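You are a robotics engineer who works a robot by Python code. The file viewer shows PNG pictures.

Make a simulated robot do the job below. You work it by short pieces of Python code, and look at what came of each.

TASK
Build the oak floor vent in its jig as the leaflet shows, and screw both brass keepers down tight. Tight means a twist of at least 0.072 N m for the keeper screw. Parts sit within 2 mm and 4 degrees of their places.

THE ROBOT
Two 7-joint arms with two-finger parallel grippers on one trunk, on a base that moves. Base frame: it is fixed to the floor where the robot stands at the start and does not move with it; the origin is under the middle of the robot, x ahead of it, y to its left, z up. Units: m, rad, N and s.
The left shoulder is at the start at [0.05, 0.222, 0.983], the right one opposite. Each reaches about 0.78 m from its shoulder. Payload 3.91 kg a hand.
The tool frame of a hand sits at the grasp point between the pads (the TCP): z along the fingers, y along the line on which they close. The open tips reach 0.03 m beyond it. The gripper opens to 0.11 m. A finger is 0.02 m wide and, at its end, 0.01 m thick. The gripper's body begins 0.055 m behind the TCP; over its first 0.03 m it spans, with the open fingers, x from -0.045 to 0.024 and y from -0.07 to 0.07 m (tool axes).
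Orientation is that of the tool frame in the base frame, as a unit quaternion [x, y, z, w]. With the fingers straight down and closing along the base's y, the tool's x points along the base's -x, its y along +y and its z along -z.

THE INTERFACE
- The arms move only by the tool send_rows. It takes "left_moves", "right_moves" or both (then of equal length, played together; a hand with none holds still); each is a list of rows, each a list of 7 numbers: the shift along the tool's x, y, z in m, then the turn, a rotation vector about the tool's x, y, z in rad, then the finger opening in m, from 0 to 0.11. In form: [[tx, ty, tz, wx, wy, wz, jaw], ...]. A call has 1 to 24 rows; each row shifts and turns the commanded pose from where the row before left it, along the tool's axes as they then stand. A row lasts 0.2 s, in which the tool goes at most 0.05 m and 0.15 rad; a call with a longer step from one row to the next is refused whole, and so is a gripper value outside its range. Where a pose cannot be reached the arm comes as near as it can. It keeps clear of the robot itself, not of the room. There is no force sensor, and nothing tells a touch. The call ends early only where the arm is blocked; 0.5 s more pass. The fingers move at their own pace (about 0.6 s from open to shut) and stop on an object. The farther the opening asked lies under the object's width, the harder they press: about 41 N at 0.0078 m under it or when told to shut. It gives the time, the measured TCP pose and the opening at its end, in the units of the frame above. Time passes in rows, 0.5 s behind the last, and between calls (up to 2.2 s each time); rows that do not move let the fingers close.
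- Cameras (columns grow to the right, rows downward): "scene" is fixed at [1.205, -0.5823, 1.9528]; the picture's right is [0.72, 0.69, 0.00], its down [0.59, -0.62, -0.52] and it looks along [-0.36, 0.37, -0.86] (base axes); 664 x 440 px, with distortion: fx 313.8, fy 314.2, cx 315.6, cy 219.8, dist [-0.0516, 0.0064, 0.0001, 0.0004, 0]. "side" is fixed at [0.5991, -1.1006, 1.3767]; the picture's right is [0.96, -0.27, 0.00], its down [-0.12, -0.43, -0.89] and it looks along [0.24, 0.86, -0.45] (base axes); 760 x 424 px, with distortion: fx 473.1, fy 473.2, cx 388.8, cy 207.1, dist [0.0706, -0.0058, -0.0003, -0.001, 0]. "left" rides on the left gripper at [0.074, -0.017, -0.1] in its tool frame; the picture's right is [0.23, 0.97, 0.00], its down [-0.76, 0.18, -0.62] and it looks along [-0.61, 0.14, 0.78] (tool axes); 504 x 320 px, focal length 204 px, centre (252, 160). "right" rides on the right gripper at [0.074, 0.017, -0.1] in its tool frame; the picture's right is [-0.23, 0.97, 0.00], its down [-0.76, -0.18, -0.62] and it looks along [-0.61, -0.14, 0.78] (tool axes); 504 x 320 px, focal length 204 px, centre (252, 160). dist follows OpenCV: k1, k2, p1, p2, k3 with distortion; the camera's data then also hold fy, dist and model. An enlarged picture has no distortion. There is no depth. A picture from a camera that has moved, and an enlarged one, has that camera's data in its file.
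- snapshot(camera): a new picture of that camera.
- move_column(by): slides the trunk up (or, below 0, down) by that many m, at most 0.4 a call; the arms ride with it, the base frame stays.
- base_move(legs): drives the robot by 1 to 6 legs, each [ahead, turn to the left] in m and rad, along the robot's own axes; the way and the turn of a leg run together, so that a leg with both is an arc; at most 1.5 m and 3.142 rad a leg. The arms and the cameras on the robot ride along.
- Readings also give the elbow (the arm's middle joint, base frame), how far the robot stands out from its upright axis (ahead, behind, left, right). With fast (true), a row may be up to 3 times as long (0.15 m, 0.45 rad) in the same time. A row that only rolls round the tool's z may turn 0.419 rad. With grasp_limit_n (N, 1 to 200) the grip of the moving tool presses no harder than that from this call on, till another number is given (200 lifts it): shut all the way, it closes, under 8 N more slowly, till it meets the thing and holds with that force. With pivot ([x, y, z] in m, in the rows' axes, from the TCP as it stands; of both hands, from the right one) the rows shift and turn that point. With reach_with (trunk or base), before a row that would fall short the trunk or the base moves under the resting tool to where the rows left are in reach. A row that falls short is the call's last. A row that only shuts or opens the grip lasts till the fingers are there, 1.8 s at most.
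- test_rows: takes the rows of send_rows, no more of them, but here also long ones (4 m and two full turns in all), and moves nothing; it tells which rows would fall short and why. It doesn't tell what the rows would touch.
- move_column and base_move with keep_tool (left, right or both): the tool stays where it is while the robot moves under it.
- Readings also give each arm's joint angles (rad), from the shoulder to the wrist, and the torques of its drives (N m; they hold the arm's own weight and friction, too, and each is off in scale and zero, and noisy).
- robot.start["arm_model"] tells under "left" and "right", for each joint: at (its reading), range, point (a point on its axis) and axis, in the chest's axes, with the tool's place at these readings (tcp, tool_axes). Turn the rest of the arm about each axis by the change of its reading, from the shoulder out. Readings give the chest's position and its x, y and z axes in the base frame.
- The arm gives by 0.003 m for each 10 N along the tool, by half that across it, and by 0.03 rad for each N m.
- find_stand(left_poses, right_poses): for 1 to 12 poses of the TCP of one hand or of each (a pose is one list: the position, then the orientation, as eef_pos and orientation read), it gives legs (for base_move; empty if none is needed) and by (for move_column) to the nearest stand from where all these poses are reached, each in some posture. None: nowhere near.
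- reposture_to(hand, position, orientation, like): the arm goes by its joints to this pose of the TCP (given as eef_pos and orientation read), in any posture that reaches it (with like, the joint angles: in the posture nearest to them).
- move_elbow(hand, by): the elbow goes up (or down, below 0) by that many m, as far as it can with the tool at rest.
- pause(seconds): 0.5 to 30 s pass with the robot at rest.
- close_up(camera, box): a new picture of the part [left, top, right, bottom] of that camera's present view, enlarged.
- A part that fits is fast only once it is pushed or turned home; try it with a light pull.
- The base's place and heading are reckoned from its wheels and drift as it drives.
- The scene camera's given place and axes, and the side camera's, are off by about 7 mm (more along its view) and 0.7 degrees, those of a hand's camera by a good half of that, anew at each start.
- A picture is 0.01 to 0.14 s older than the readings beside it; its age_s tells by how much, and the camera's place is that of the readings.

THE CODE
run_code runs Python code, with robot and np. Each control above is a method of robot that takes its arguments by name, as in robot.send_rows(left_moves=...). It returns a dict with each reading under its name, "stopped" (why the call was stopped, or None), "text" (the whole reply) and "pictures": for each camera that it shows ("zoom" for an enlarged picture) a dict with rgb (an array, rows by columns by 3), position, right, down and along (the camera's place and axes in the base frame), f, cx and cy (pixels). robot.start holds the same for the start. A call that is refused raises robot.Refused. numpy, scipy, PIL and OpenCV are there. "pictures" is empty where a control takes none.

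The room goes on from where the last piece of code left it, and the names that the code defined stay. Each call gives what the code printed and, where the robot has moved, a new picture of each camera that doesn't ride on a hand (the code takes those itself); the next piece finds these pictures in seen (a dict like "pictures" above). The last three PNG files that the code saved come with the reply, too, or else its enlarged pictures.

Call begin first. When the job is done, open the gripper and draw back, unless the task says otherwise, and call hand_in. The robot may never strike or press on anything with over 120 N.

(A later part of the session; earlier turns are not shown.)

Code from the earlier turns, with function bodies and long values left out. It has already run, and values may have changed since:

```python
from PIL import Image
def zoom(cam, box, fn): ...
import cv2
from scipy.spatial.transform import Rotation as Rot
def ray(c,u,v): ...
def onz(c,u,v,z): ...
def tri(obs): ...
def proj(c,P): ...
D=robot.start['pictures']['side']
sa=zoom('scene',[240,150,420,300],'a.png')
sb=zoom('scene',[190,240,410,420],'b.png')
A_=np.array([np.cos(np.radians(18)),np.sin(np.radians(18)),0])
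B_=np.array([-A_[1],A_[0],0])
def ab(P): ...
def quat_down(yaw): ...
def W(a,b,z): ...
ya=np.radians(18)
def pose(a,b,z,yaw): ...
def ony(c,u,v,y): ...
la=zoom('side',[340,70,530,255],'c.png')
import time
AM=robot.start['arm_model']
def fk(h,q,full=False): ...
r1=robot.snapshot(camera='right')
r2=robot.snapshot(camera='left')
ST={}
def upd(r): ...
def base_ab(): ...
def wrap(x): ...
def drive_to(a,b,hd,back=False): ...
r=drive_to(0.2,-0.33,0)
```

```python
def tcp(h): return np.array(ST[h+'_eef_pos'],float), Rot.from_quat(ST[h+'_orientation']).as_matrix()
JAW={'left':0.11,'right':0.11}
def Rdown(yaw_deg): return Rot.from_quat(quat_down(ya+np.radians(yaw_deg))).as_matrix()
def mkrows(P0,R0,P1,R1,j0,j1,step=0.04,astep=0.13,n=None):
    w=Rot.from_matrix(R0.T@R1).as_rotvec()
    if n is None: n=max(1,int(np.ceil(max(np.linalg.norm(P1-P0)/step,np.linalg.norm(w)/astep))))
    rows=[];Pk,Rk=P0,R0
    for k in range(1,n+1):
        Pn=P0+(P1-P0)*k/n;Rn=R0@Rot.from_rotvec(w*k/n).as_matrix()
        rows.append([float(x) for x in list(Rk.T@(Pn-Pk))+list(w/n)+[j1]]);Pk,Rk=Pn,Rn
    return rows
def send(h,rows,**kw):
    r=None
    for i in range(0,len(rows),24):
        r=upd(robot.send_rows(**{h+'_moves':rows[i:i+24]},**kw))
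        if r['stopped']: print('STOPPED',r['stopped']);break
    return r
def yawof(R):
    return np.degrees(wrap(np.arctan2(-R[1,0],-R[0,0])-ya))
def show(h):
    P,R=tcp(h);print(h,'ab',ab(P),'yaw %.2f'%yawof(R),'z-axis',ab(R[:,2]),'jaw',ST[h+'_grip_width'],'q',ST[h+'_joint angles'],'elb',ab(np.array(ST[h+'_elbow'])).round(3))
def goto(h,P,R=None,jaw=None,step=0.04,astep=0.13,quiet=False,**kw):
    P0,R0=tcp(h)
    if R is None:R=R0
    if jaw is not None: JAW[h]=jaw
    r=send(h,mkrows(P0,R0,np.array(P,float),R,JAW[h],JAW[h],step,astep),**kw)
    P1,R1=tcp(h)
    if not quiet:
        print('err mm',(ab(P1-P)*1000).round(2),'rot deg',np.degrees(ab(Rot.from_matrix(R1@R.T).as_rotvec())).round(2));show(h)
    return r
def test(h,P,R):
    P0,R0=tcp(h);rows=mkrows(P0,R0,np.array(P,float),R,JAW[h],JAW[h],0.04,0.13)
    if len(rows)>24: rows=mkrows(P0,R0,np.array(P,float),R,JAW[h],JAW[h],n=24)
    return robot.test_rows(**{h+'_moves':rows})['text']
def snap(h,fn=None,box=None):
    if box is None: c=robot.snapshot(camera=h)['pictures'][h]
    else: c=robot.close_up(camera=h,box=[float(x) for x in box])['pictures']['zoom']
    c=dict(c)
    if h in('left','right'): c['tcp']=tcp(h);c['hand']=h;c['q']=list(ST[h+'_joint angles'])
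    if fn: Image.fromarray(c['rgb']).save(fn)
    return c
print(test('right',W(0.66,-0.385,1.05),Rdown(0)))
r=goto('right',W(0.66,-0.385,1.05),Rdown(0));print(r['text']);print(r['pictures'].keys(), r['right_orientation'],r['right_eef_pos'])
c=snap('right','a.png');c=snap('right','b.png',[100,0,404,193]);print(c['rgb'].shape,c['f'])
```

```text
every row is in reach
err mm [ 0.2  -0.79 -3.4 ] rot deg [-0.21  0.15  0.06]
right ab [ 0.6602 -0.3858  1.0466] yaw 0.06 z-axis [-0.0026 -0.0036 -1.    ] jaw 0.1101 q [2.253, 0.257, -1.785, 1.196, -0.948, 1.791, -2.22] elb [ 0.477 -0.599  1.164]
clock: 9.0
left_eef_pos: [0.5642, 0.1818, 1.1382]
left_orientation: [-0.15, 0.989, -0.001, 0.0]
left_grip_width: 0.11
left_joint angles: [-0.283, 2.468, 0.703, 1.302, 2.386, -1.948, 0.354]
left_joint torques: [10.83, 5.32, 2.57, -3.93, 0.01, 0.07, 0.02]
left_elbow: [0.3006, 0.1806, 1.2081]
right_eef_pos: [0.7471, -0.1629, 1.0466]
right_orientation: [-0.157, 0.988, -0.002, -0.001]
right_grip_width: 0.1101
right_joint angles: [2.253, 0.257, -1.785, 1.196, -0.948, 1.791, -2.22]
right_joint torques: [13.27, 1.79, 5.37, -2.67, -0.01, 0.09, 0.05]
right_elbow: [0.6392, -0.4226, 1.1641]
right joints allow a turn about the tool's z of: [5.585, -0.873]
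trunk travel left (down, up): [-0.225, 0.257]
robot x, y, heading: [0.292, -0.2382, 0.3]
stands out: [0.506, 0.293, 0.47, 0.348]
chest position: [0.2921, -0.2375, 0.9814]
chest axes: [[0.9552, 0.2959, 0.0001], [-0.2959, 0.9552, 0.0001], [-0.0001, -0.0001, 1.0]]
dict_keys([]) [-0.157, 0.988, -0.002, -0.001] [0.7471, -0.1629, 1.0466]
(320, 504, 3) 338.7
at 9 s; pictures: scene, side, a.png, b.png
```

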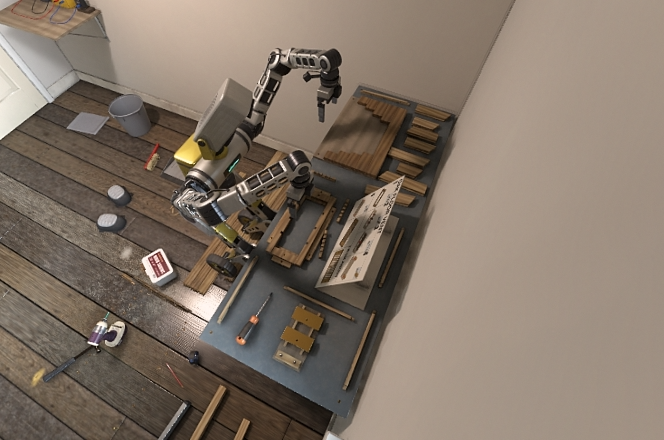

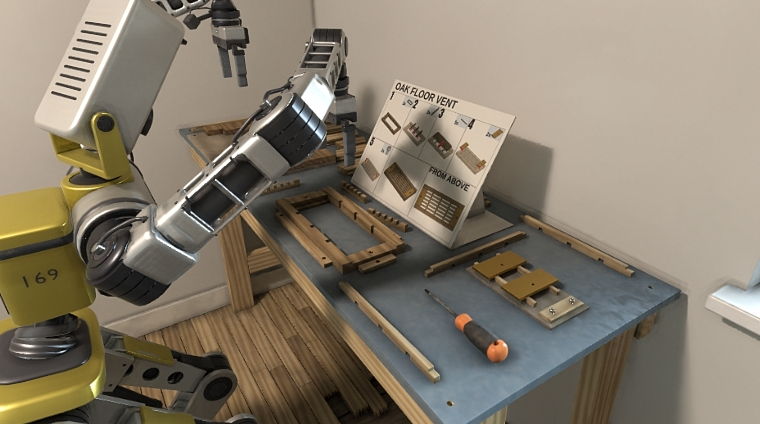

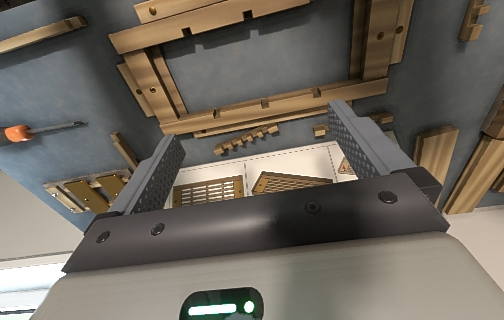

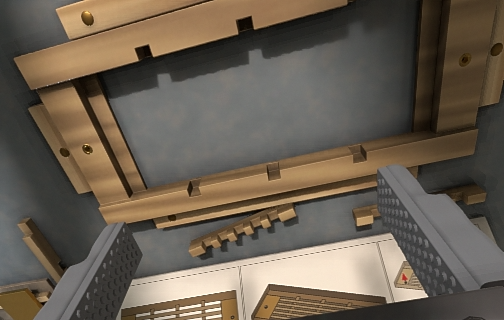

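```python
HE={'right':(np.zeros(3),np.zeros(3)),'left':(np.zeros(3),np.zeros(3))}  # hand-eye corrections in camera axes (dpos, drot)
def corr(c):
    if 'hand' not in c: return c
    dp,dr=HE[c['hand']];Rc=np.stack([c['right'],c['down'],c['along']],1)
    U,_,Vt=np.linalg.svd(Rc);Rc=U@Vt
    R2=Rc@Rot.from_rotvec(dr).as_matrix();d=dict(c);d.pop('hand')
    d['position']=np.array(c['position'])+Rc@dp;d['right'],d['down'],d['along']=R2.T
    return d
def hires(h,zoom=3,region=(0,0,504,214)):
    w,hh=504/zoom,320/zoom;x0,y0,x1,y1=region
    nx=max(1,int(np.ceil((x1-x0-2)/(w-2))));ny=max(1,int(np.ceil((y1-y0-4)/(hh-2))))
    xs=np.linspace(x0,max(x0,x1-w),nx);ys=np.linspace(y0,max(y0,y1-hh),ny)
    return [snap(h,box=[min(x,504-w),min(y,320-hh),min(x,504-w)+w,min(y,320-hh)+hh]) for y in ys for x in xs]
def ortho(tiles,z,ar,br,res=0.0004,fn=None,grid=0.02,marks=()):
    if isinstance(tiles,dict):tiles=[tiles]
    aa=np.arange(ar[1],ar[0],-res);bb=np.arange(br[1],br[0],-res)
    Bm,Am=np.meshgrid(bb,aa)
    P=Am[...,None]*A_+Bm[...,None]*B_+np.array([0,0,z])
    out=np.zeros(Am.shape+(3,),np.uint8);best=np.full(Am.shape,-1e9)
    for c in tiles:
        c=corr(c);uv=proj(c,P.reshape(-1,3)).reshape(Am.shape+(2,)).astype(np.float32)
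        H,Wd=c['rgb'].shape[:2]
        dep=(P-c['position'])@c['along']
        m=np.minimum(np.minimum(uv[...,0],Wd-uv[...,0]),np.minimum(uv[...,1],H-uv[...,1]));m[dep<=0]=-1
        sc_=np.where(m>0.5,m+c['f']*1.0,-1e9)
        im=cv2.remap(np.ascontiguousarray(c['rgb']),uv[...,0]-0.5,uv[...,1]-0.5,cv2.INTER_CUBIC,borderMode=cv2.BORDER_REPLICATE)
        k=(sc_>best);out[k]=im[k];best[k]=sc_[k]
    if fn:
        o=out.copy()
        for a in np.arange(np.ceil(ar[0]/grid)*grid,ar[1],grid):
            y=int(round((ar[1]-a)/res));cv2.line(o,(0,y),(8,y),(255,255,0),1);cv2.putText(o,'%d'%round(a*1000),(10,y+4),0,0.35,(255,255,0),1)
        for b in np.arange(np.ceil(br[0]/grid)*grid,br[1],grid):
            x=int(round((br[1]-b)/res));cv2.line(o,(x,0),(x,8),(255,255,0),1);cv2.putText(o,'%d'%round(b*1000),(x-14,20),0,0.35,(255,255,0),1)
        for mk in marks:
            pts=np.array([[(br[1]-p[1])/res,(ar[1]-p[0])/res] for p in np.atleast_2d(mk)])
            if len(pts)==1: cv2.drawMarker(o,tuple(int(round(v)) for v in pts[0]),(0,255,0),cv2.MARKER_CROSS,9,1)
            else: cv2.polylines(o,[np.round(pts*16).astype(np.int32)],len(pts)>2,(0,255,0),1,cv2.LINE_AA,4)
        Image.fromarray(o).save(fn)
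    return out
goto('right',W(0.66,-0.385,1.05),Rdown(0))
t0=time.time();T0=hires('right',3);print(time.time()-t0,len(T0),[(c['f'],c['cx'],c['cy']) for c in T0])
ortho(T0,0.872,(0.54,0.80),(-0.6,-0.16),0.0004,'a.png');
```

```text
err mm [1.14 0.16 1.7 ] rot deg [-0.11  0.02  0.06]
right ab [ 0.6611 -0.3848  1.0517] yaw 0.06 z-axis [-0.0003 -0.002  -1.    ] jaw 0.1101 q [2.257, 0.246, -1.78, 1.176, -0.944, 1.801, -2.224] elb [ 0.482 -0.596  1.166]
12.038228988647461 12 [(612.7, 755.8, 479.9), (612.7, 419.9, 479.9), (612.7, 84.1, 479.9), (612.7, -251.8, 479.9), (612.9, 756.0, 319.0), (612.9, 420.0, 319.0), (612.9, 84.0, 319.0), (612.9, -252.0, 319.0), (612.7, 755.8, 158.1), (612.7, 419.9, 158.1), (612.7, 84.1, 158.1), (612.7, -251.8, 158.1)]
at 10 s; pictures: scene, side, a.png
```

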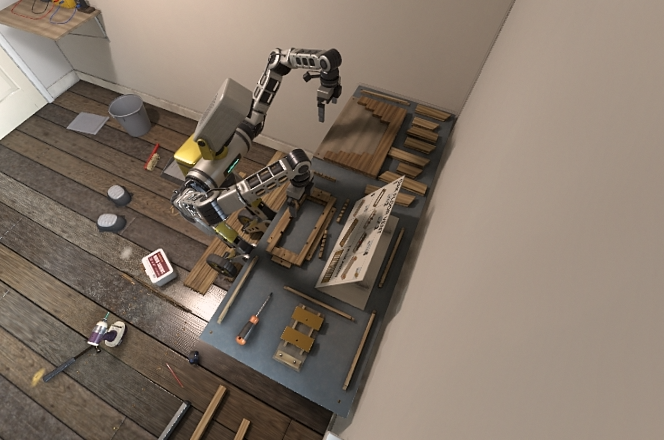

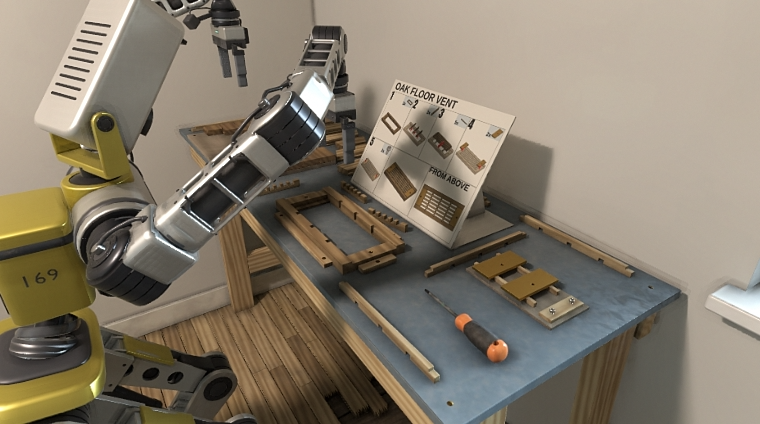

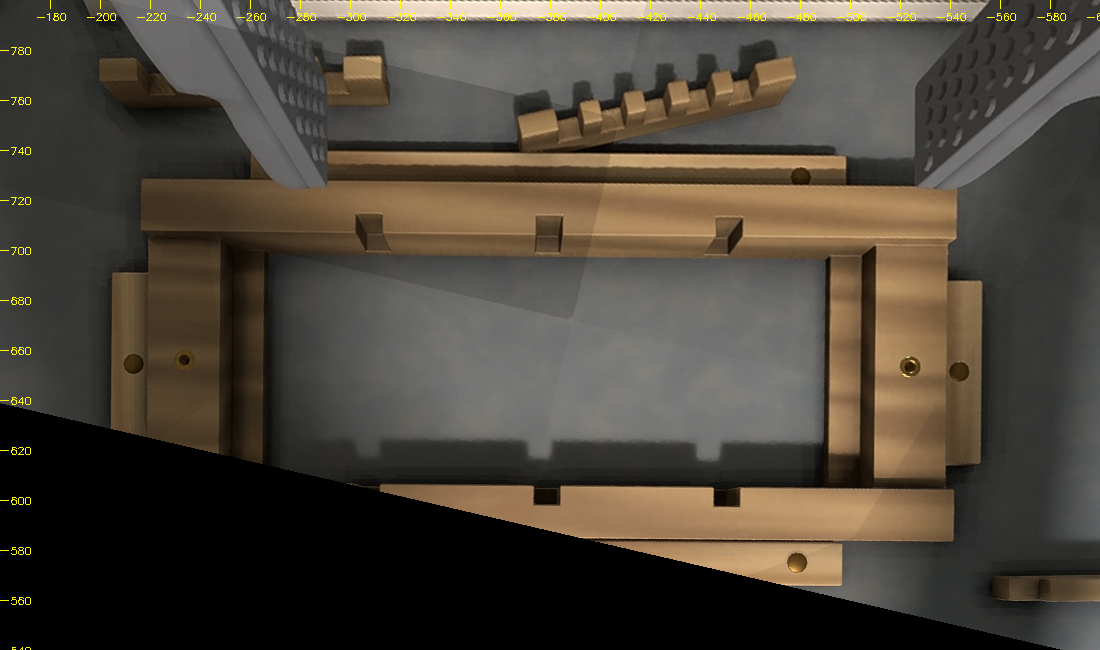

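```python
FE={'insR':[0.6535,-0.5237,0.868],'insL':[0.656,-0.2335,0.868],'pR':[0.6515,-0.5435,0.862],'pL':[0.6545,-0.213,0.862],'pFR':[0.575,-0.4785,0.862],'pFL':[0.577,-0.28,0.862],'pBR':[0.727,-0.480,0.862],'pBL':[0.729,-0.28,0.862]}
OCC={'right':np.array([(0,320),(55,270),(85,212),(110,200),(162,125),(175,128),(192,150),(172,200),(355,174),(322,135),(322,92),(350,92),(425,160),(448,170),(460,230),(504,270),(504,320)],np.int32)}
OCC['left']=OCC['right'].copy();OCC['left'][:,0]=504-OCC['left'][:,0]
def view_feats(h,feats,store):
    c0=corr(snap(h));n=0
    for k,p in feats.items():
        P=W(*p)
        if (P-c0['position'])@c0['along']<0.02: continue
        u,v=proj(c0,P)[0]
        if not(10<u<494 and 8<v<300):continue
        if cv2.pointPolygonTest(OCC[h],(float(u),float(v)),True)>-5: continue
        x=np.clip(u-42,0,504-84);y=np.clip(v-26.6,0,320-53.34)
        c=snap(h,box=[x,y,x+84,y+53.33]);c['feat']=k;c['view']=ST['clock'];store.append(c);n+=1
    return n
def Rtilt(yaw,ta=0,tb=0):
    # tilt: fingers point toward +a by ta deg, toward +b by tb deg
    return Rot.from_rotvec(np.radians(-ta)*B_+np.radians(tb)*A_).as_matrix()@Rdown(yaw)
def settle(t=0.6): upd(robot.pause(seconds=t))
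CAL=[]
for (a,b,z,yaw,ta,tb) in [(0.64,-0.385,1.02,0,0,0),(0.64,-0.47,0.98,0,0,0),(0.63,-0.42,1.0,40,0,0),(0.65,-0.44,1.0,-45,0,0),(0.65,-0.52,0.98,-90,0,0),(0.65,-0.33,1.0,-90,0,0)]:
    P,R=W(a,b,z),Rtilt(yaw,ta,tb)
    t=test('right',P,R)
    if 'every row' not in t: print(t);continue
    goto('right',P,R,quiet=True);P1,_=tcp('right');settle(1.0);P2,R2=tcp('right');print('err',ab(P1-P)*1000,ab(P2-P)*1000,ST['chest position'],ST['right_joint angles'])
    print(view_feats('right',FE,CAL))
```

```text
err [0.8275 1.0832 1.    ] [1.1128 0.9905 1.    ] [0.2921, -0.2374, 0.9814] [2.241, 0.321, -1.778, 1.379, -0.953, 1.716, -2.122]
6
err [-1.9622 -0.492  -0.9   ] [-1.9004 -0.3018 -0.4   ] [0.2916, -0.2376, 0.9821] [2.215, 0.599, -1.841, 1.614, -1.049, 1.658, -2.19]
5
err [0.4115 0.1428 0.8   ] [0.6636 0.2713 0.4   ] [0.2916, -0.2376, 0.9819] [2.173, 0.468, -1.712, 1.538, -1.035, 1.719, -2.782]
3
err [-0.5544 -0.2364  0.8   ] [-0.7779  0.0465  0.8   ] [0.2916, -0.2376, 0.9817] [2.318, 0.449, -1.967, 1.477, -0.911, 1.614, -1.456]
4
err [ 1.3439  0.4974 -0.9   ] [ 1.2821  0.3072 -1.1   ] [0.2916, -0.2376, 0.9818] [2.419, 0.618, -2.176, 1.583, -0.916, 1.543, -0.841]
4
err [-0.9524  0.5067 -2.    ] [-0.8549  0.1596 -2.1   ] [0.2916, -0.2376, 0.9823] [2.335, 0.11, -2.023, 1.272, -0.756, 1.539, -0.616]
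3
at 25 s; pictures: scene, side, 114_zoom.png, 115_zoom.png, 116_zoom.png
```

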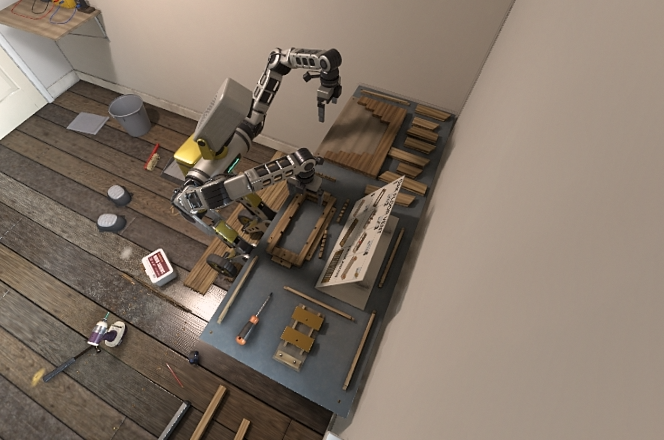

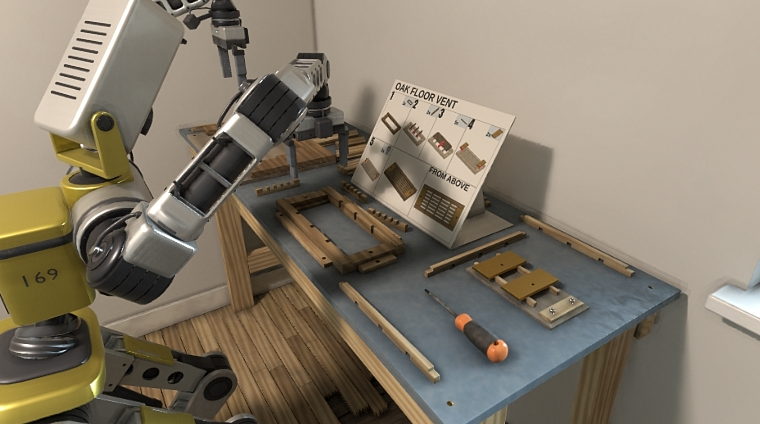

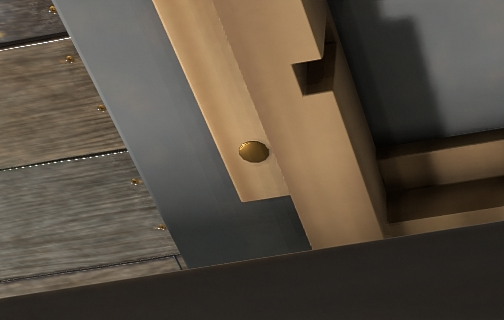

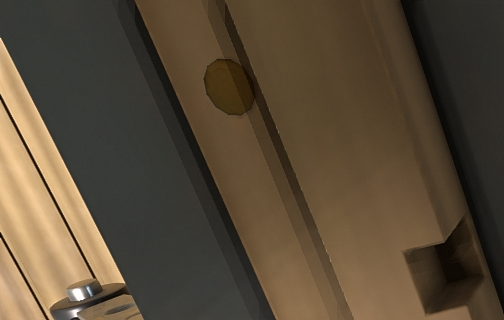

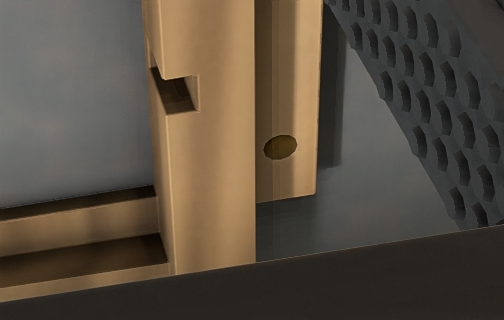

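```python
for (a,b,z,yaw,ta,tb) in [(0.65,-0.36,1.0,-90,0,20),(0.64,-0.40,1.0,-135,0,0),(0.62,-0.42,1.0,-180,0,0),(0.64,-0.36,1.0,-225,0,0),(0.65,-0.30,0.99,-270,0,0),(0.65,-0.44,0.98,-270,0,0),(0.65,-0.36,1.0,-270,0,20),(0.62,-0.40,1.02,-180,0,0),(0.65,-0.45,1.0,-90,20,0),(0.66,-0.40,1.0,0,20,0),(0.70,-0.40,0.98,0,30,0)]:
    P,R=W(a,b,z),Rtilt(yaw,ta,tb)
    t=test('right',P,R)
    if 'every row' not in t: print(t);continue
    goto('right',P,R,quiet=True);settle(0.6);P2,R2=tcp('right');print('err',ab(P2-P)*1000,ST['chest position'],ST['right_joint angles'])
    print(view_feats('right',FE,CAL))
def patch(c,p,half=0.009,res=0.0001):
    return ortho(c,p[2],(p[0]-half,p[0]+half),(p[1]-half,p[1]+half),res)[:int(round(2*half/res)),:int(round(2*half/res))]
def sheet(ims,fn,ncol=10,labels=None):
    h,w=ims[0].shape[:2];nr=(len(ims)+ncol-1)//ncol
    o=np.zeros((nr*h,ncol*w,3),np.uint8)
    for i,im in enumerate(ims):
        im=im.copy()
        if labels: cv2.putText(im,str(labels[i]),(2,12),0,0.4,(255,255,0),1)
        o[i//ncol*h:i//ncol*h+h,i%ncol*w:i%ncol*w+w]=im
    Image.fromarray(o).save(fn)
CAL.sort(key=lambda c:c['feat'])
sheet([patch(c,FE[c['feat']],0.012,0.0002) for c in CAL],'a.png',10,['%d %s'%(i,c['feat']) for i,c in enumerate(CAL)])
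```

```text
err [-0.9595 -1.876  -0.3   ] [0.2916, -0.2376, 0.9823] [2.285, 0.426, -1.946, 1.489, -0.721, 1.312, -0.661]
2
err [0.0844 1.499  1.8   ] [0.2916, -0.2376, 0.9818] [2.485, 0.262, -2.203, 1.454, -0.665, 1.473, 0.047]
3
err [ 0.7396 -0.4998 -0.6   ] [0.2916, -0.2376, 0.9816] [2.517, 0.367, -2.183, 1.581, -0.703, 1.463, 0.873]
5
err [-0.2631 -1.0612  1.7   ] [0.2916, -0.2376, 0.9822] [2.475, 0.159, -2.187, 1.393, -0.618, 1.454, 1.648]
3
err [ 0.7715  1.7007 -0.3   ] [0.2916, -0.2376, 0.982] [2.442, -0.063, -2.244, 1.201, -0.499, 1.436, 2.416]
4
err [-1.9858  0.8595  0.6   ] [0.2916, -0.2376, 0.9819] [2.443, 0.387, -2.206, 1.532, -0.768, 1.449, 2.384]
2
err [ 0.5096  0.3804 -0.9   ] [0.2916, -0.2376, 0.9819] [2.353, 0.391, -2.054, 1.482, -0.623, 1.269, 2.416]
4
err [ 1.1353 -1.8072  0.1   ] [0.2916, -0.2376, 0.9822] [2.292, 0.398, -1.81, 1.499, -0.918, 1.689, 1.051]
4
err [-0.2685  1.259  -0.6   ] [0.2916, -0.2376, 0.9824] [2.189, 0.635, -1.677, 1.796, -1.351, 1.574, -0.431]
3
err [-1.3109  0.1856  0.6   ] [0.2916, -0.2376, 0.9821] [2.107, 0.476, -1.588, 1.686, -1.393, 1.618, -1.951]
4
err [-0.2286 -0.2299  1.    ] [0.2916, -0.2376, 0.9821] [2.059, 0.485, -1.642, 1.712, -1.607, 1.482, -1.923]
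4
at 52 s; pictures: scene, side, a.png
```

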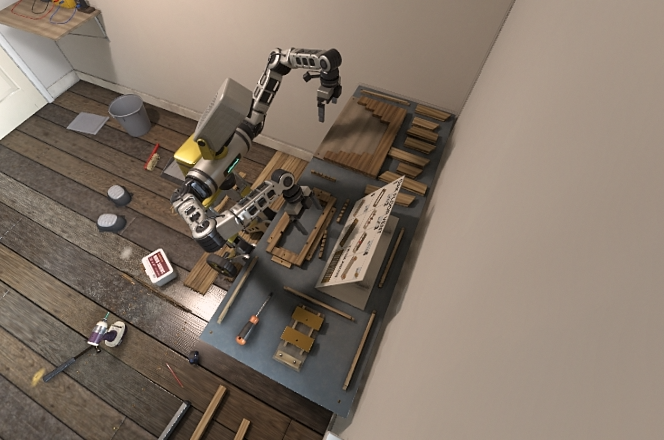

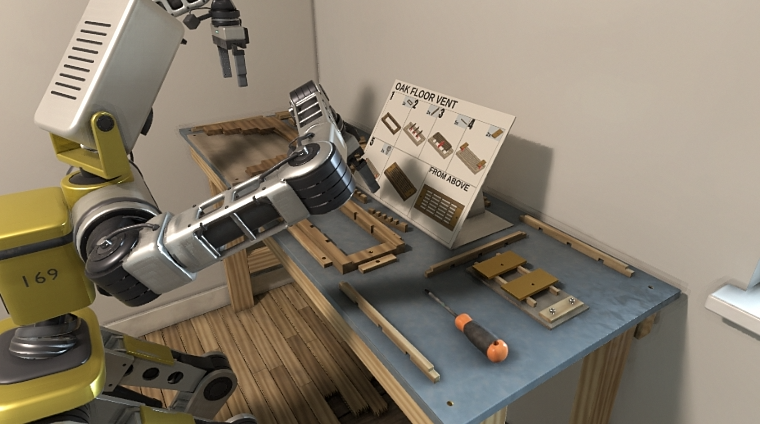

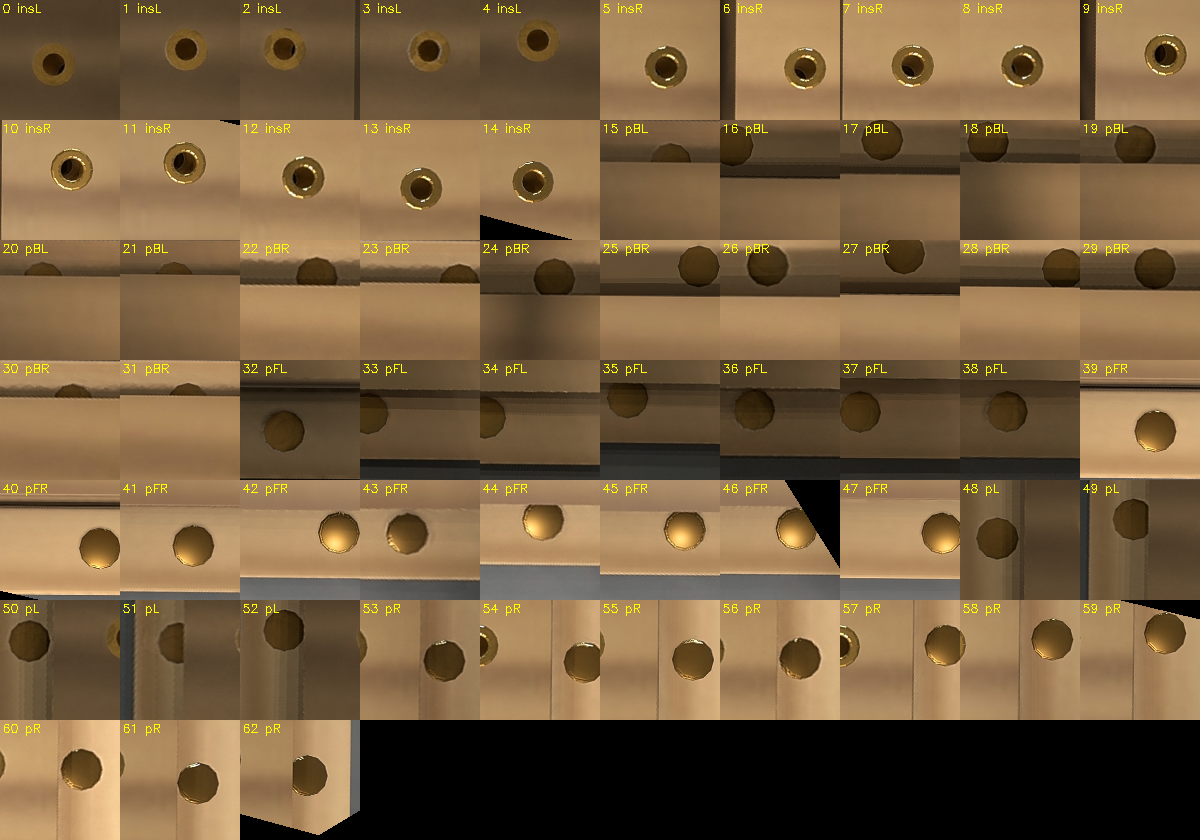

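```python
from scipy.optimize import least_squares
from scipy import ndimage as ndi
def find_circle(im,radii,res):
    g=cv2.GaussianBlur(np.log(im.astype(np.float32).mean(2)+10),(0,0),1.2)
    valid=cv2.erode((im.sum(2)>0).astype(np.uint8),np.ones((9,9)))
    gx=cv2.Sobel(g,cv2.CV_32F,1,0)*valid;gy=cv2.Sobel(g,cv2.CV_32F,0,1)*valid
    mag=np.hypot(gx,gy)+1e-6;w=np.minimum(mag,0.12)
    c2=(gx*gx-gy*gy)/mag**2*w;s2=2*gx*gy/mag**2*w
    tot=0
    for r in radii:
        rp=r/res;n=int(rp+5);y,x=np.mgrid[-n:n+1,-n:n+1].astype(np.float32);rr=np.hypot(x,y)+1e-6
        k=np.exp(-0.5*((rr-rp)/1.2)**2);k/=k.sum()
        tot=tot+cv2.filter2D(c2,-1,k*(x*x-y*y)/rr**2)+cv2.filter2D(s2,-1,k*2*x*y/rr**2)
    tot=tot/len(radii)
    y,x=np.unravel_index(np.argmax(tot),tot.shape)
    try:
        dx=0.5*(tot[y,x-1]-tot[y,x+1])/(tot[y,x-1]-2*tot[y,x]+tot[y,x+1]);dy=0.5*(tot[y-1,x]-tot[y+1,x])/(tot[y-1,x]-2*tot[y,x]+tot[y+1,x])
    except IndexError: dx=dy=0
    return x+dx,y+dy,float(tot[y,x])
def detect(L,half=0.016,res=0.0001,fn='a.png'):
    ims=[]
    for c in L:
        p=FE[c['feat']];im=patch(c,p,half,res)
        x,y,s=find_circle(im,[0.0021,0.0041] if c['feat'].startswith('ins') else [0.004],res)
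        P=W(p[0]+half-y*res,p[1]+half-x*res,p[2]);c['uv']=proj(corr(c),P)[0];c['score']=s
        im=im.copy();cv2.circle(im,(int(round(x*16)),int(round(y*16))),int(0.004/res*16),(0,255,0),1,cv2.LINE_AA,4);ims.append(cv2.resize(im,(120,120),interpolation=cv2.INTER_AREA))
    if fn: sheet(ims,fn,10,['%d %.3f'%(i,c['score']) for i,c in enumerate(L)])
detect(CAL)
def bundle(h,L,fix_he=False):
    ks=sorted(set(c['feat'] for c in L))
    def f(x):
        if not fix_he: HE[h]=(x[:3],x[3:6])
        out=[]
        for c in L:
            i=ks.index(c['feat']);P=W(*x[6+3*i:9+3*i]);cc=corr(c)
            dep=(P-cc['position'])@cc['along']
            out+=list((proj(cc,P)[0]-c['uv'])/c['f']*dep*1000)
        return np.array(out+list(x[:3]/0.004*0.2)+list(x[3:6]/0.007*0.2))
    x0=np.concatenate([HE[h][0],HE[h][1]]+[FE[k] for k in ks])
    s=least_squares(f,x0,loss='soft_l1',f_scale=0.3,x_scale=0.001);e=f(s.x)[:-6].reshape(-1,2)
    print('HE mm',s.x[:3]*1000,'deg',np.degrees(s.x[3:6]))
    out={k:s.x[6+3*i:9+3*i] for i,k in enumerate(ks)}
    for k in ks: print(k,out[k])
    print('res',np.linalg.norm(e,axis=1).round(2),'median',np.median(np.linalg.norm(e,axis=1)))
    return out,e
use=[c for i,c in enumerate(CAL) if i not in(15,20,21,30,31,23,51,46)]
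o,e=bundle('right',use)
```

```text
HE mm [ 1.1924  0.362  -4.0313] deg [-0.0867 -0.0686 -0.0483]
insL [ 0.6583 -0.2237  0.8582]
insR [ 0.6553 -0.5318  0.8577]
pBL [ 0.7421 -0.2677  0.8492]
pBR [ 0.7395 -0.4885  0.8508]
pFL [ 0.574  -0.2677  0.8515]
pFR [ 0.5719 -0.487   0.8515]
pL [ 0.6588 -0.1974  0.8496]
pR [ 0.655  -0.5578  0.8498]
res [0.3  0.81 0.32 0.13 1.59 0.48 0.77 1.52 0.89 0.59 0.49 1.34 0.14 0.11 0.32 1.22 0.85 0.91 0.49 0.27 1.12 0.23 0.83 1.27 0.4  0.53 1.16 1.01 2.51
 1.89 0.5  0.33 0.34 0.85 0.54 1.55 0.29 0.26 1.45 0.4  0.3  0.28 1.03 0.48 1.29 0.43 0.93 1.65 0.83 0.62 0.62 1.22 0.11 0.11 0.22] median 0.5905877057274576
at 52 s; pictures: a.png
```

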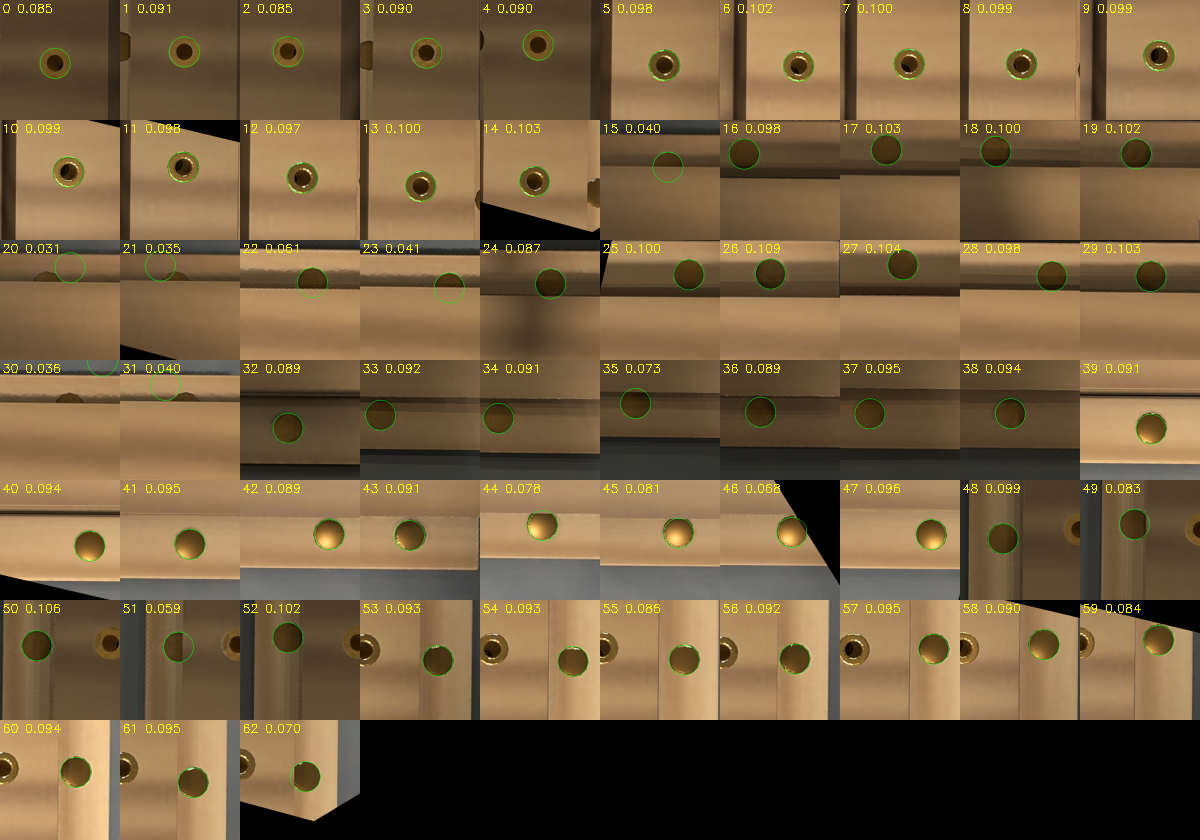

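```python
use=[c for i,c in enumerate(CAL) if i not in(15,20,21,22,30,31,23,51,46,62,49)]
def bundle2(h,L,sp=0.0003,sr=0.002,focal=True,k1=False,verbose=True):
    ks=sorted(set(c['feat'] for c in L));vs=sorted(set(c['view'] for c in L));nk=len(ks)
    pre=[]
    for c in L:
        Rc=np.stack([c['right'],c['down'],c['along']],1);U,_,Vt=np.linalg.svd(Rc);Rc=U@Vt
        pre.append((ks.index(c['feat']),vs.index(c['view']),Rc,np.array(c['position']),(c['uv']-[c['cx'],c['cy']])/c['f'],c['tcp'][0]))
    def f(x):
        out=[];V=x[8+3*nk:].reshape(-1,6);Rh=Rot.from_rotvec(x[3:6]).as_matrix();RV=Rot.from_rotvec(V[:,3:]).as_matrix()
        for i,j,Rc,p,xy,T in pre:
            P=W(*x[8+3*i:11+3*i]);P=T+RV[j].T@(P-T-V[j,:3])
            Q=(Rc@Rh).T@(P-p-Rc@x[:3]);m=Q[:2]/Q[2]
            out+=list((m*(1+x[6]+x[7]*(m@m))-xy)*Q[2]*1000/0.1)
        return np.concatenate([out,x[:3]/0.004,x[3:6]/0.007,[x[6]/(0.02 if focal else 1e-6),x[7]/(0.02 if k1 else 1e-6)],(V[:,:3]/sp).ravel(),(V[:,3:]/sr).ravel()])
    x0=np.concatenate([HE[h][0],HE[h][1],[0,0]]+[FE[k] for k in ks]+[np.zeros(6*len(vs))])
    s=least_squares(f,x0,x_scale=0.001);e=f(s.x)[:2*len(L)].reshape(-1,2)*0.1
    cov=np.linalg.inv(s.jac.T@s.jac);sd=np.sqrt(np.diag(cov))
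    print('cost',s.cost,'HE mm',s.x[:3]*1000,'+-',sd[:3]*1000,'deg',np.degrees(s.x[3:6]),'+-',np.degrees(sd[3:6]),'f,k1',s.x[6:8],sd[6:8])
    out={k:s.x[8+3*i:11+3*i] for i,k in enumerate(ks)}
    if verbose:
        for k in ks: print(k,out[k])
        print('res',np.linalg.norm(e,axis=1).round(2))
        V=s.x[8+3*nk:].reshape(-1,6)
        for v,j in zip(vs,V): print(v,(ab(j[:3])*1000).round(2),np.degrees(ab(j[3:])).round(2))
    return s.x,out
x,o=bundle2('right',use,focal=False,verbose=False)
x,o=bundle2('right',use,focal=True,k1=True,verbose=False)
x,o=bundle2('right',use,focal=True)
for c in use[:6]:
    P,R=c['tcp'];print(R.T@(c['position']-P), R.T@c['along'],R.T@c['right'])
```

```text
cost 52.32162876893322 HE mm [ 1.5204  1.3891 -4.347 ] +- [0.3207 0.528  0.5052] deg [ 0.0113 -0.0628 -0.2097] +- [0.074  0.0807 0.0864] f,k1 [0. 0.] [0. 0.]
cost 51.65786852271421 HE mm [ 1.4946  1.5903 -5.1256] +- [0.3402 0.5789 0.9315] deg [ 0.035  -0.0594 -0.2035] +- [0.0794 0.0837 0.0866] f,k1 [0.0021 0.0024] [0.0028 0.0021]
cost 52.32157752284566 HE mm [ 1.5215  1.3875 -4.351 ] +- [0.3382 0.5508 0.6401] deg [ 0.0111 -0.0631 -0.2097] +- [0.0765 0.0836 0.0865] f,k1 [0. 0.] [0.0021 0.    ]
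insL [ 0.6579 -0.2241  0.8594]
insR [ 0.6555 -0.5314  0.8593]
pBL [ 0.7414 -0.2688  0.8518]
pBR [ 0.7396 -0.488   0.8514]
pFL [ 0.5737 -0.2676  0.8514]
pFR [ 0.5719 -0.4869  0.8514]
pL [ 0.6581 -0.1982  0.8514]
pR [ 0.6552 -0.5573  0.8514]
res [0.02 0.04 0.04 0.04 0.04 0.1  0.09 0.07 0.08 0.03 0.01 0.08 0.03 0.06 0.02 0.09 0.02 0.04 0.08 0.02 0.08 0.07 0.08 0.02 0.03 0.03 0.07 0.09 0.08
 0.01 0.05 0.03 0.14 0.08 0.05 0.08 0.08 0.05 0.08 0.03 0.01 0.02 0.01 0.07 0.05 0.04 0.02 0.07 0.04 0.02 0.04 0.06]
11.3 [ 0.17 -0.18 -0.14] [0.1  0.02 0.  ]
13.3 [-0.38  0.33  0.09] [ 0.09  0.12 -0.05]
15.9 [-0.06 -0.49 -0.2 ] [-0.2  -0.   -0.18]
19.6 [ 0.18 -0.16  0.33] [-0.11 -0.07  0.07]
22.4 [ 0.12  0.52 -0.39] [ 0.1  -0.04 -0.02]
24.8 [0.15 0.79 0.21] [ 0.16  0.03 -0.06]
26.4 [ 0.19 -0.85  0.23] [-0.27 -0.09 -0.  ]
28.8 [-0.51 -0.11  0.57] [ 0.04  0.15 -0.  ]
31.1 [ 0.16  0.22 -0.63] [ 0.05 -0.08 -0.1 ]
33.6 [ 0.29 -0.02  0.  ] [-0.01 -0.13 -0.07]
36.0 [-0.13 -0.1  -0.36] [-0.08  0.05  0.05]
37.8 [ 0.05 -0.13 -0.02] [-0.04 -0.03  0.11]
39.4 [-0.03  0.23 -0.16] [0.04 0.01 0.04]
43.0 [-0.61 -0.14  0.5 ] [-0.01  0.2   0.02]
46.6 [ 0.09  0.   -0.07] [-0.01 -0.    0.07]
50.3 [ 0.06  0.03 -0.02] [ 0.01 -0.04  0.07]
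51.6 [0.25 0.07 0.04] [ 0.01 -0.07  0.08]
[ 0.075   0.016  -0.0993] [-0.6095 -0.1411  0.7801] [-0.2275  0.9738 -0.0016]
[ 0.0732  0.0179 -0.1004] [-0.6063 -0.1415  0.7826] [-0.2278  0.9736 -0.0004]
[ 0.0737  0.0174 -0.1006] [-0.6053 -0.1409  0.7834] [-0.2278  0.9737 -0.0008]
[ 0.0738  0.017  -0.1007] [-0.6043 -0.143   0.7838] [-0.2296  0.9733  0.0006]
[ 0.0741  0.0162 -0.0989] [-0.607  -0.1395  0.7823] [-0.227   0.974  -0.0026]
[ 0.075   0.016  -0.0993] [-0.6095 -0.1411  0.7801] [-0.2275  0.9738 -0.0016]
at 52 s; pictures: none, as the robot has not moved
```

```python
def mount(L):
    ps=[];Rs=[]
    for c in L:
        P,R=c['tcp'];ps.append(R.T@(c['position']-P));Rs.append(R.T@np.stack([c['right'],c['down'],c['along']],1))
    return np.mean(ps,0),Rot.from_matrix(np.array(Rs)).mean().as_matrix(),np.std(ps,0)
MNT={}
mp,mR,sd=mount(use);print(mp,sd);print(mR.T);MNT['right']=(mp,mR)
def viaTCP(c,wgt=1.0):
    mp,mR=MNT[c['hand']];P,R=c['tcp'];d=dict(c)
    Rc=np.stack([c['right'],c['down'],c['along']],1)
    d['position']=wgt*(P+R@mp)+(1-wgt)*np.array(c['position'])
    R2=Rot.from_matrix(np.array([R@mR,Rc])).mean([wgt+1e-9,1-wgt+1e-9]).as_matrix();d['right'],d['down'],d['along']=R2.T
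    return d
for wgt in (0,0.5,0.8,1.0):
    print(wgt);x,o=bundle2('right',[viaTCP(c,wgt) for c in use],sp=0.0002,sr=0.001,focal=False,verbose=False)
```

```text
[ 0.0734  0.0171 -0.0995] [0.0011 0.0009 0.0009]
[[-0.2278  0.9737 -0.0006]
 [-0.7616 -0.1786 -0.623 ]
 [-0.6067 -0.1414  0.7823]]
0
cost 120.59540226538702 HE mm [ 1.6299  1.3055 -4.3024] +- [0.2502 0.3556 0.3145] deg [-0.0009 -0.0984 -0.1886] +- [0.0527 0.0538 0.0562] f,k1 [0. 0.] [0. 0.]
0.5
cost 50.794245442096326 HE mm [ 1.5649  0.9778 -3.7646] +- [0.2503 0.3553 0.3144] deg [ 0.0268 -0.022  -0.2807] +- [0.0527 0.0538 0.0563] f,k1 [0. 0.] [0. 0.]
0.8
cost 61.558533222009544 HE mm [ 1.5229  0.7667 -3.4367] +- [0.2504 0.3552 0.3144] deg [ 0.0429  0.0241 -0.3351] +- [0.0527 0.0538 0.0563] f,k1 [0. 0.] [0. 0.]
1.0
cost 90.5756351619036 HE mm [ 1.4937  0.62   -3.216 ] +- [0.2505 0.3551 0.3144] deg [ 0.0535  0.0549 -0.3711] +- [0.0527 0.0538 0.0563] f,k1 [0. 0.] [0. 0.]
at 52 s; pictures: none, as the robot has not moved
```

```python
x,o=bundle2('right',[viaTCP(c,0.5) for c in use],sp=0.0002,sr=0.001,focal=False,verbose=False)
HE['right']=(x[:3].copy(),x[3:6].copy())
oW={k:W(*v) for k,v in o.items()}
O_=(oW['insL']+oW['insR'])/2;O_[2]=0
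dv=(oW['insL']-oW['insR'])+(oW['pL']-oW['pR'])+(oW['pBL']-oW['pBR'])+(oW['pFL']-oW['pFR'])
def setframe(O,yaw):
    global O_,ya,A_,B_
    O_=np.array(O,float);ya=yaw;A_=np.array([np.cos(ya),np.sin(ya),0]);B_=np.array([-A_[1],A_[0],0])
setframe(O_,np.arctan2(-dv[0],dv[1]));print(O_,np.degrees(ya))
def W(a,b,z): return O_+A_*a+B_*b+np.array([0,0,z])
def ab(P): P=np.array(P)-O_;return np.array([P@A_,P@B_,P[2]])
def abv(v): return np.array([v@A_,v@B_,v[2]])
FE={k:ab(v) for k,v in oW.items()}
for k,v in FE.items():print(k,v*1000)
_corr0=corr
def corr(c):
    if 'fixed' in c:
        d=dict(c);d.update(c['fixed']);d.pop('hand',None);d.pop('fixed');return d
    if 'hand' not in c: return c
    return _corr0(viaTCP(c,0.5) if c['hand'] in MNT else c)
def ortho(tiles,z,ar,br,res=0.0004,fn=None,grid=0.02,marks=(),gain=1.0):
    if isinstance(tiles,dict):tiles=[tiles]
    aa=np.arange(ar[1],ar[0],-res);bb=np.arange(br[1],br[0],-res)
    Bm,Am=np.meshgrid(bb,aa)
    P=O_+Am[...,None]*A_+Bm[...,None]*B_+np.array([0,0,z])
    out=np.zeros(Am.shape+(3,),np.uint8);best=np.full(Am.shape,-1e9)
    for c in tiles:
        c=corr(c);uv=proj(c,P.reshape(-1,3)).reshape(Am.shape+(2,)).astype(np.float32)
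        H,Wd=c['rgb'].shape[:2]
        dep=(P-c['position'])@c['along']
        m=np.minimum(np.minimum(uv[...,0],Wd-uv[...,0]),np.minimum(uv[...,1],H-uv[...,1]));m[dep<=0]=-1
        sc_=np.where(m>0.5,m+c['f']*1.0,-1e9);k=(sc_>best)
        if not k.any():continue
        im=cv2.remap(np.ascontiguousarray(c['rgb']),uv[...,0]-0.5,uv[...,1]-0.5,cv2.INTER_CUBIC,borderMode=cv2.BORDER_REPLICATE)
        out[k]=im[k];best[k]=sc_[k]
    if fn:
        o=out.copy() if gain==1 else (255*(out/255.)**(1/gain)).astype(np.uint8)
        for a in np.arange(np.ceil(ar[0]/grid)*grid,ar[1],grid):
            y=int(round((ar[1]-a)/res));cv2.line(o,(0,y),(8,y),(255,255,0),1);cv2.putText(o,'%d'%round(a*1000),(10,y+4),0,0.35,(255,255,0),1)
        for b in np.arange(np.ceil(br[0]/grid)*grid,br[1],grid):
            x=int(round((br[1]-b)/res));cv2.line(o,(x,0),(x,8),(255,255,0),1);cv2.putText(o,'%d'%round(b*1000),(x-10,20),0,0.35,(255,255,0),1)
        for mk in marks:
            pts=np.array([[(br[1]-p[1])/res,(ar[1]-p[0])/res] for p in np.atleast_2d(mk)])
            if len(pts)==1: cv2.drawMarker(o,tuple(int(round(v)) for v in pts[0]),(0,255,0),cv2.MARKER_CROSS,9,1)
            else: cv2.polylines(o,[np.round(pts*16).astype(np.int32)],len(pts)>2,(0,255,0),1,cv2.LINE_AA,4)
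        if fn=='ret': return o
        Image.fromarray(o).save(fn)
    return out
def show(h):
    P,R=tcp(h);print(h,'ab',(ab(P)*1000).round(1),'yaw %.2f'%yawof(R),'z-axis',abv(R[:,2]).round(3),'jaw',ST[h+'_grip_width'],'q',ST[h+'_joint angles'],'elb',ab(np.array(ST[h+'_elbow'])).round(3))
CMD={}
def goto(h,P,R=None,jaw=None,step=0.04,astep=0.13,quiet=False,n=None,**kw):
    P0,R0=CMD.get(h) or tcp(h)
    if R is None:R=R0
    if jaw is not None: JAW[h]=jaw
    P=np.array(P,float)
    r=send(h,mkrows(P0,R0,P,R,JAW[h],JAW[h],step,astep,n),**kw)
    CMD[h]=(P,R)
    if r['stopped']: CMD.pop(h);print(r['text'])
    P1,R1=tcp(h)
    if not quiet:
        print('err mm',(abv(P1-P)*1000).round(2),'rot deg',np.degrees(abv(Rot.from_matrix(R1@R.T).as_rotvec())).round(2),end=' ');show(h)
    return r
def register(tiles,feats=None,half=0.007,minscore=0.07,sp=0.0006,sr=0.002,verbose=True):
    feats=feats or FE
    for c in tiles:c.pop('fixed',None)
    c0=corr(tiles[0]);h=tiles[0]['hand'];obs=[]
    Rc=np.stack([c0['right'],c0['down'],c0['along']],1);p0=c0['position']
    for k,p in feats.items():
        Q=Rc.T@(W(*p)-p0)
        if Q[2]<0.02: continue
        res=0.0001;im=ortho(tiles,p[2],(p[0]-half,p[0]+half),(p[1]-half,p[1]+half),res)
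        if (im.sum(2)>0).mean()<0.8: continue
        x,y,s=find_circle(im,[0.0022,0.0043] if k.startswith('ins') else [0.0042],res)
        if s<minscore or np.hypot(x*res-half,y*res-half)>0.003: continue
        Q=Rc.T@(W(p[0]+half-y*res,p[1]+half-x*res,p[2])-p0);obs.append((k,W(*p),Q[:2]/Q[2],s))
    if not obs:
        print('no marks');return
    T=tiles[0]['tcp'][0]
    def pose(x):
        Rv=Rot.from_rotvec(x[3:]).as_matrix();return T+x[:3]+Rv@(p0-T),Rv@Rc
    def f(x):
        p,R=pose(x);out=[]
        for k,P,m,s in obs:
            Q=R.T@(P-p);out+=list((Q[:2]/Q[2]-m)*Q[2]/0.0001)
        return np.concatenate([out,x[:3]/sp,x[3:]/sr])
    s=least_squares(f,np.zeros(6),x_scale=0.001);p,R=pose(s.x)
    for c in tiles:c['fixed']=dict(position=p,right=R[:,0],down=R[:,1],along=R[:,2])
    if verbose: print('reg',[(o[0],round(o[3],3)) for o in obs],'res',(np.linalg.norm(f(s.x)[:-6].reshape(-1,2),axis=1)*0.1).round(2),'d',(abv(s.x[:3])*1000).round(2),np.degrees(abv(s.x[3:])).round(2))
def look(h,zoom=3,region=(0,0,504,214),**kw):
    T=hires(h,zoom,region);register(T,**kw);return T
goto('right',W(-0.03,0,1.0),Rdown(0));V1=look('right')
ortho(V1,0.863,(-0.1,0.14),(-0.2,0.2),0.0003,'a.png',gain=1.3)
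goto('right',W(0.0,-0.10,0.97),Rdown(-90));V2=look('right')
ortho(V2,0.863,(-0.1,0.14),(-0.2,0.2),0.0003,'b.png',gain=1.3)
goto('right',W(-0.01,0,1.0),Rdown(-180));V3=look('right')
ortho(V3,0.863,(-0.1,0.14),(-0.2,0.2),0.0003,'c.png',gain=1.3);
```

```text
cost 50.794245442096326 HE mm [ 1.5649  0.9778 -3.7646] +- [0.2503 0.3553 0.3144] deg [ 0.0268 -0.022  -0.2807] +- [0.0527 0.0538 0.0563] f,k1 [0. 0.] [0. 0.]
[ 0.7413 -0.1562  0.    ] 17.66520622037227
insL [ -0.0313 153.7427 858.5917]
insR [   0.0313 -153.7427  858.4919]
pBL [ 83.7418 109.5016 851.1857]
pBR [  83.8605 -109.6887  850.7068]
pFL [-83.8512 109.6001 850.6437]
pFR [ -83.9421 -109.8217  850.6894]
pL [  0.0477 179.6488 850.6468]
pR [  -0.0428 -179.5953  850.6406]
err mm [-0.33 -0.77 -0.6 ] rot deg [ 0.08 -0.24  0.28] right ab [-30.3  -0.8 999.4] yaw 0.28 z-axis [ 0.004  0.001 -1.   ] jaw 0.1101 q [2.049, 0.361, -1.532, 1.491, -1.134, 1.799, -1.963] elb [-0.15  -0.252  1.117]
reg [('insL', 0.08), ('insR', 0.095), ('pFR', 0.091), ('pL', 0.11), ('pR', 0.099)] res [0.03 0.1  0.13 0.07 0.12] d [ 0.08 -0.58  0.31] [0.09 0.07 0.01]
err mm [ 0.72 -1.65 -0.4 ] rot deg [ 0.16 -0.02 -0.1 ] right ab [   0.7 -101.6  969.6] yaw -90.10 z-axis [ 0.     0.003 -1.   ] jaw 0.1101 q [2.15, 0.599, -1.813, 1.548, -1.1, 1.676, -0.66] elb [-0.188 -0.317  1.121]
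reg [('insR', 0.092), ('pBR', 0.107), ('pFR', 0.081), ('pR', 0.094)] res [0.13 0.09 0.19 0.1 ] d [ 0.62 -0.17 -1.06] [ 0.08 -0.02  0.23]
err mm [ 1.83 -0.06 -1.  ] rot deg [-0.05 -0.34 -0.06] right ab [ -8.2  -0.1 999. ] yaw 179.94 z-axis [ 0.006 -0.001 -1.   ] jaw 0.1101 q [2.32, 0.274, -1.972, 1.395, -0.846, 1.569, 0.963] elb [-0.189 -0.226  1.175]
reg [('insL', 0.095), ('insR', 0.097), ('pBL', 0.102), ('pL', 0.11), ('pR', 0.098)] res [0.03 0.1  0.16 0.1  0.17] d [-0.35 -0.42  1.03] [-0.06  0.11  0.54]
at 59 s; pictures: scene, side, a.png, b.png, c.png
```

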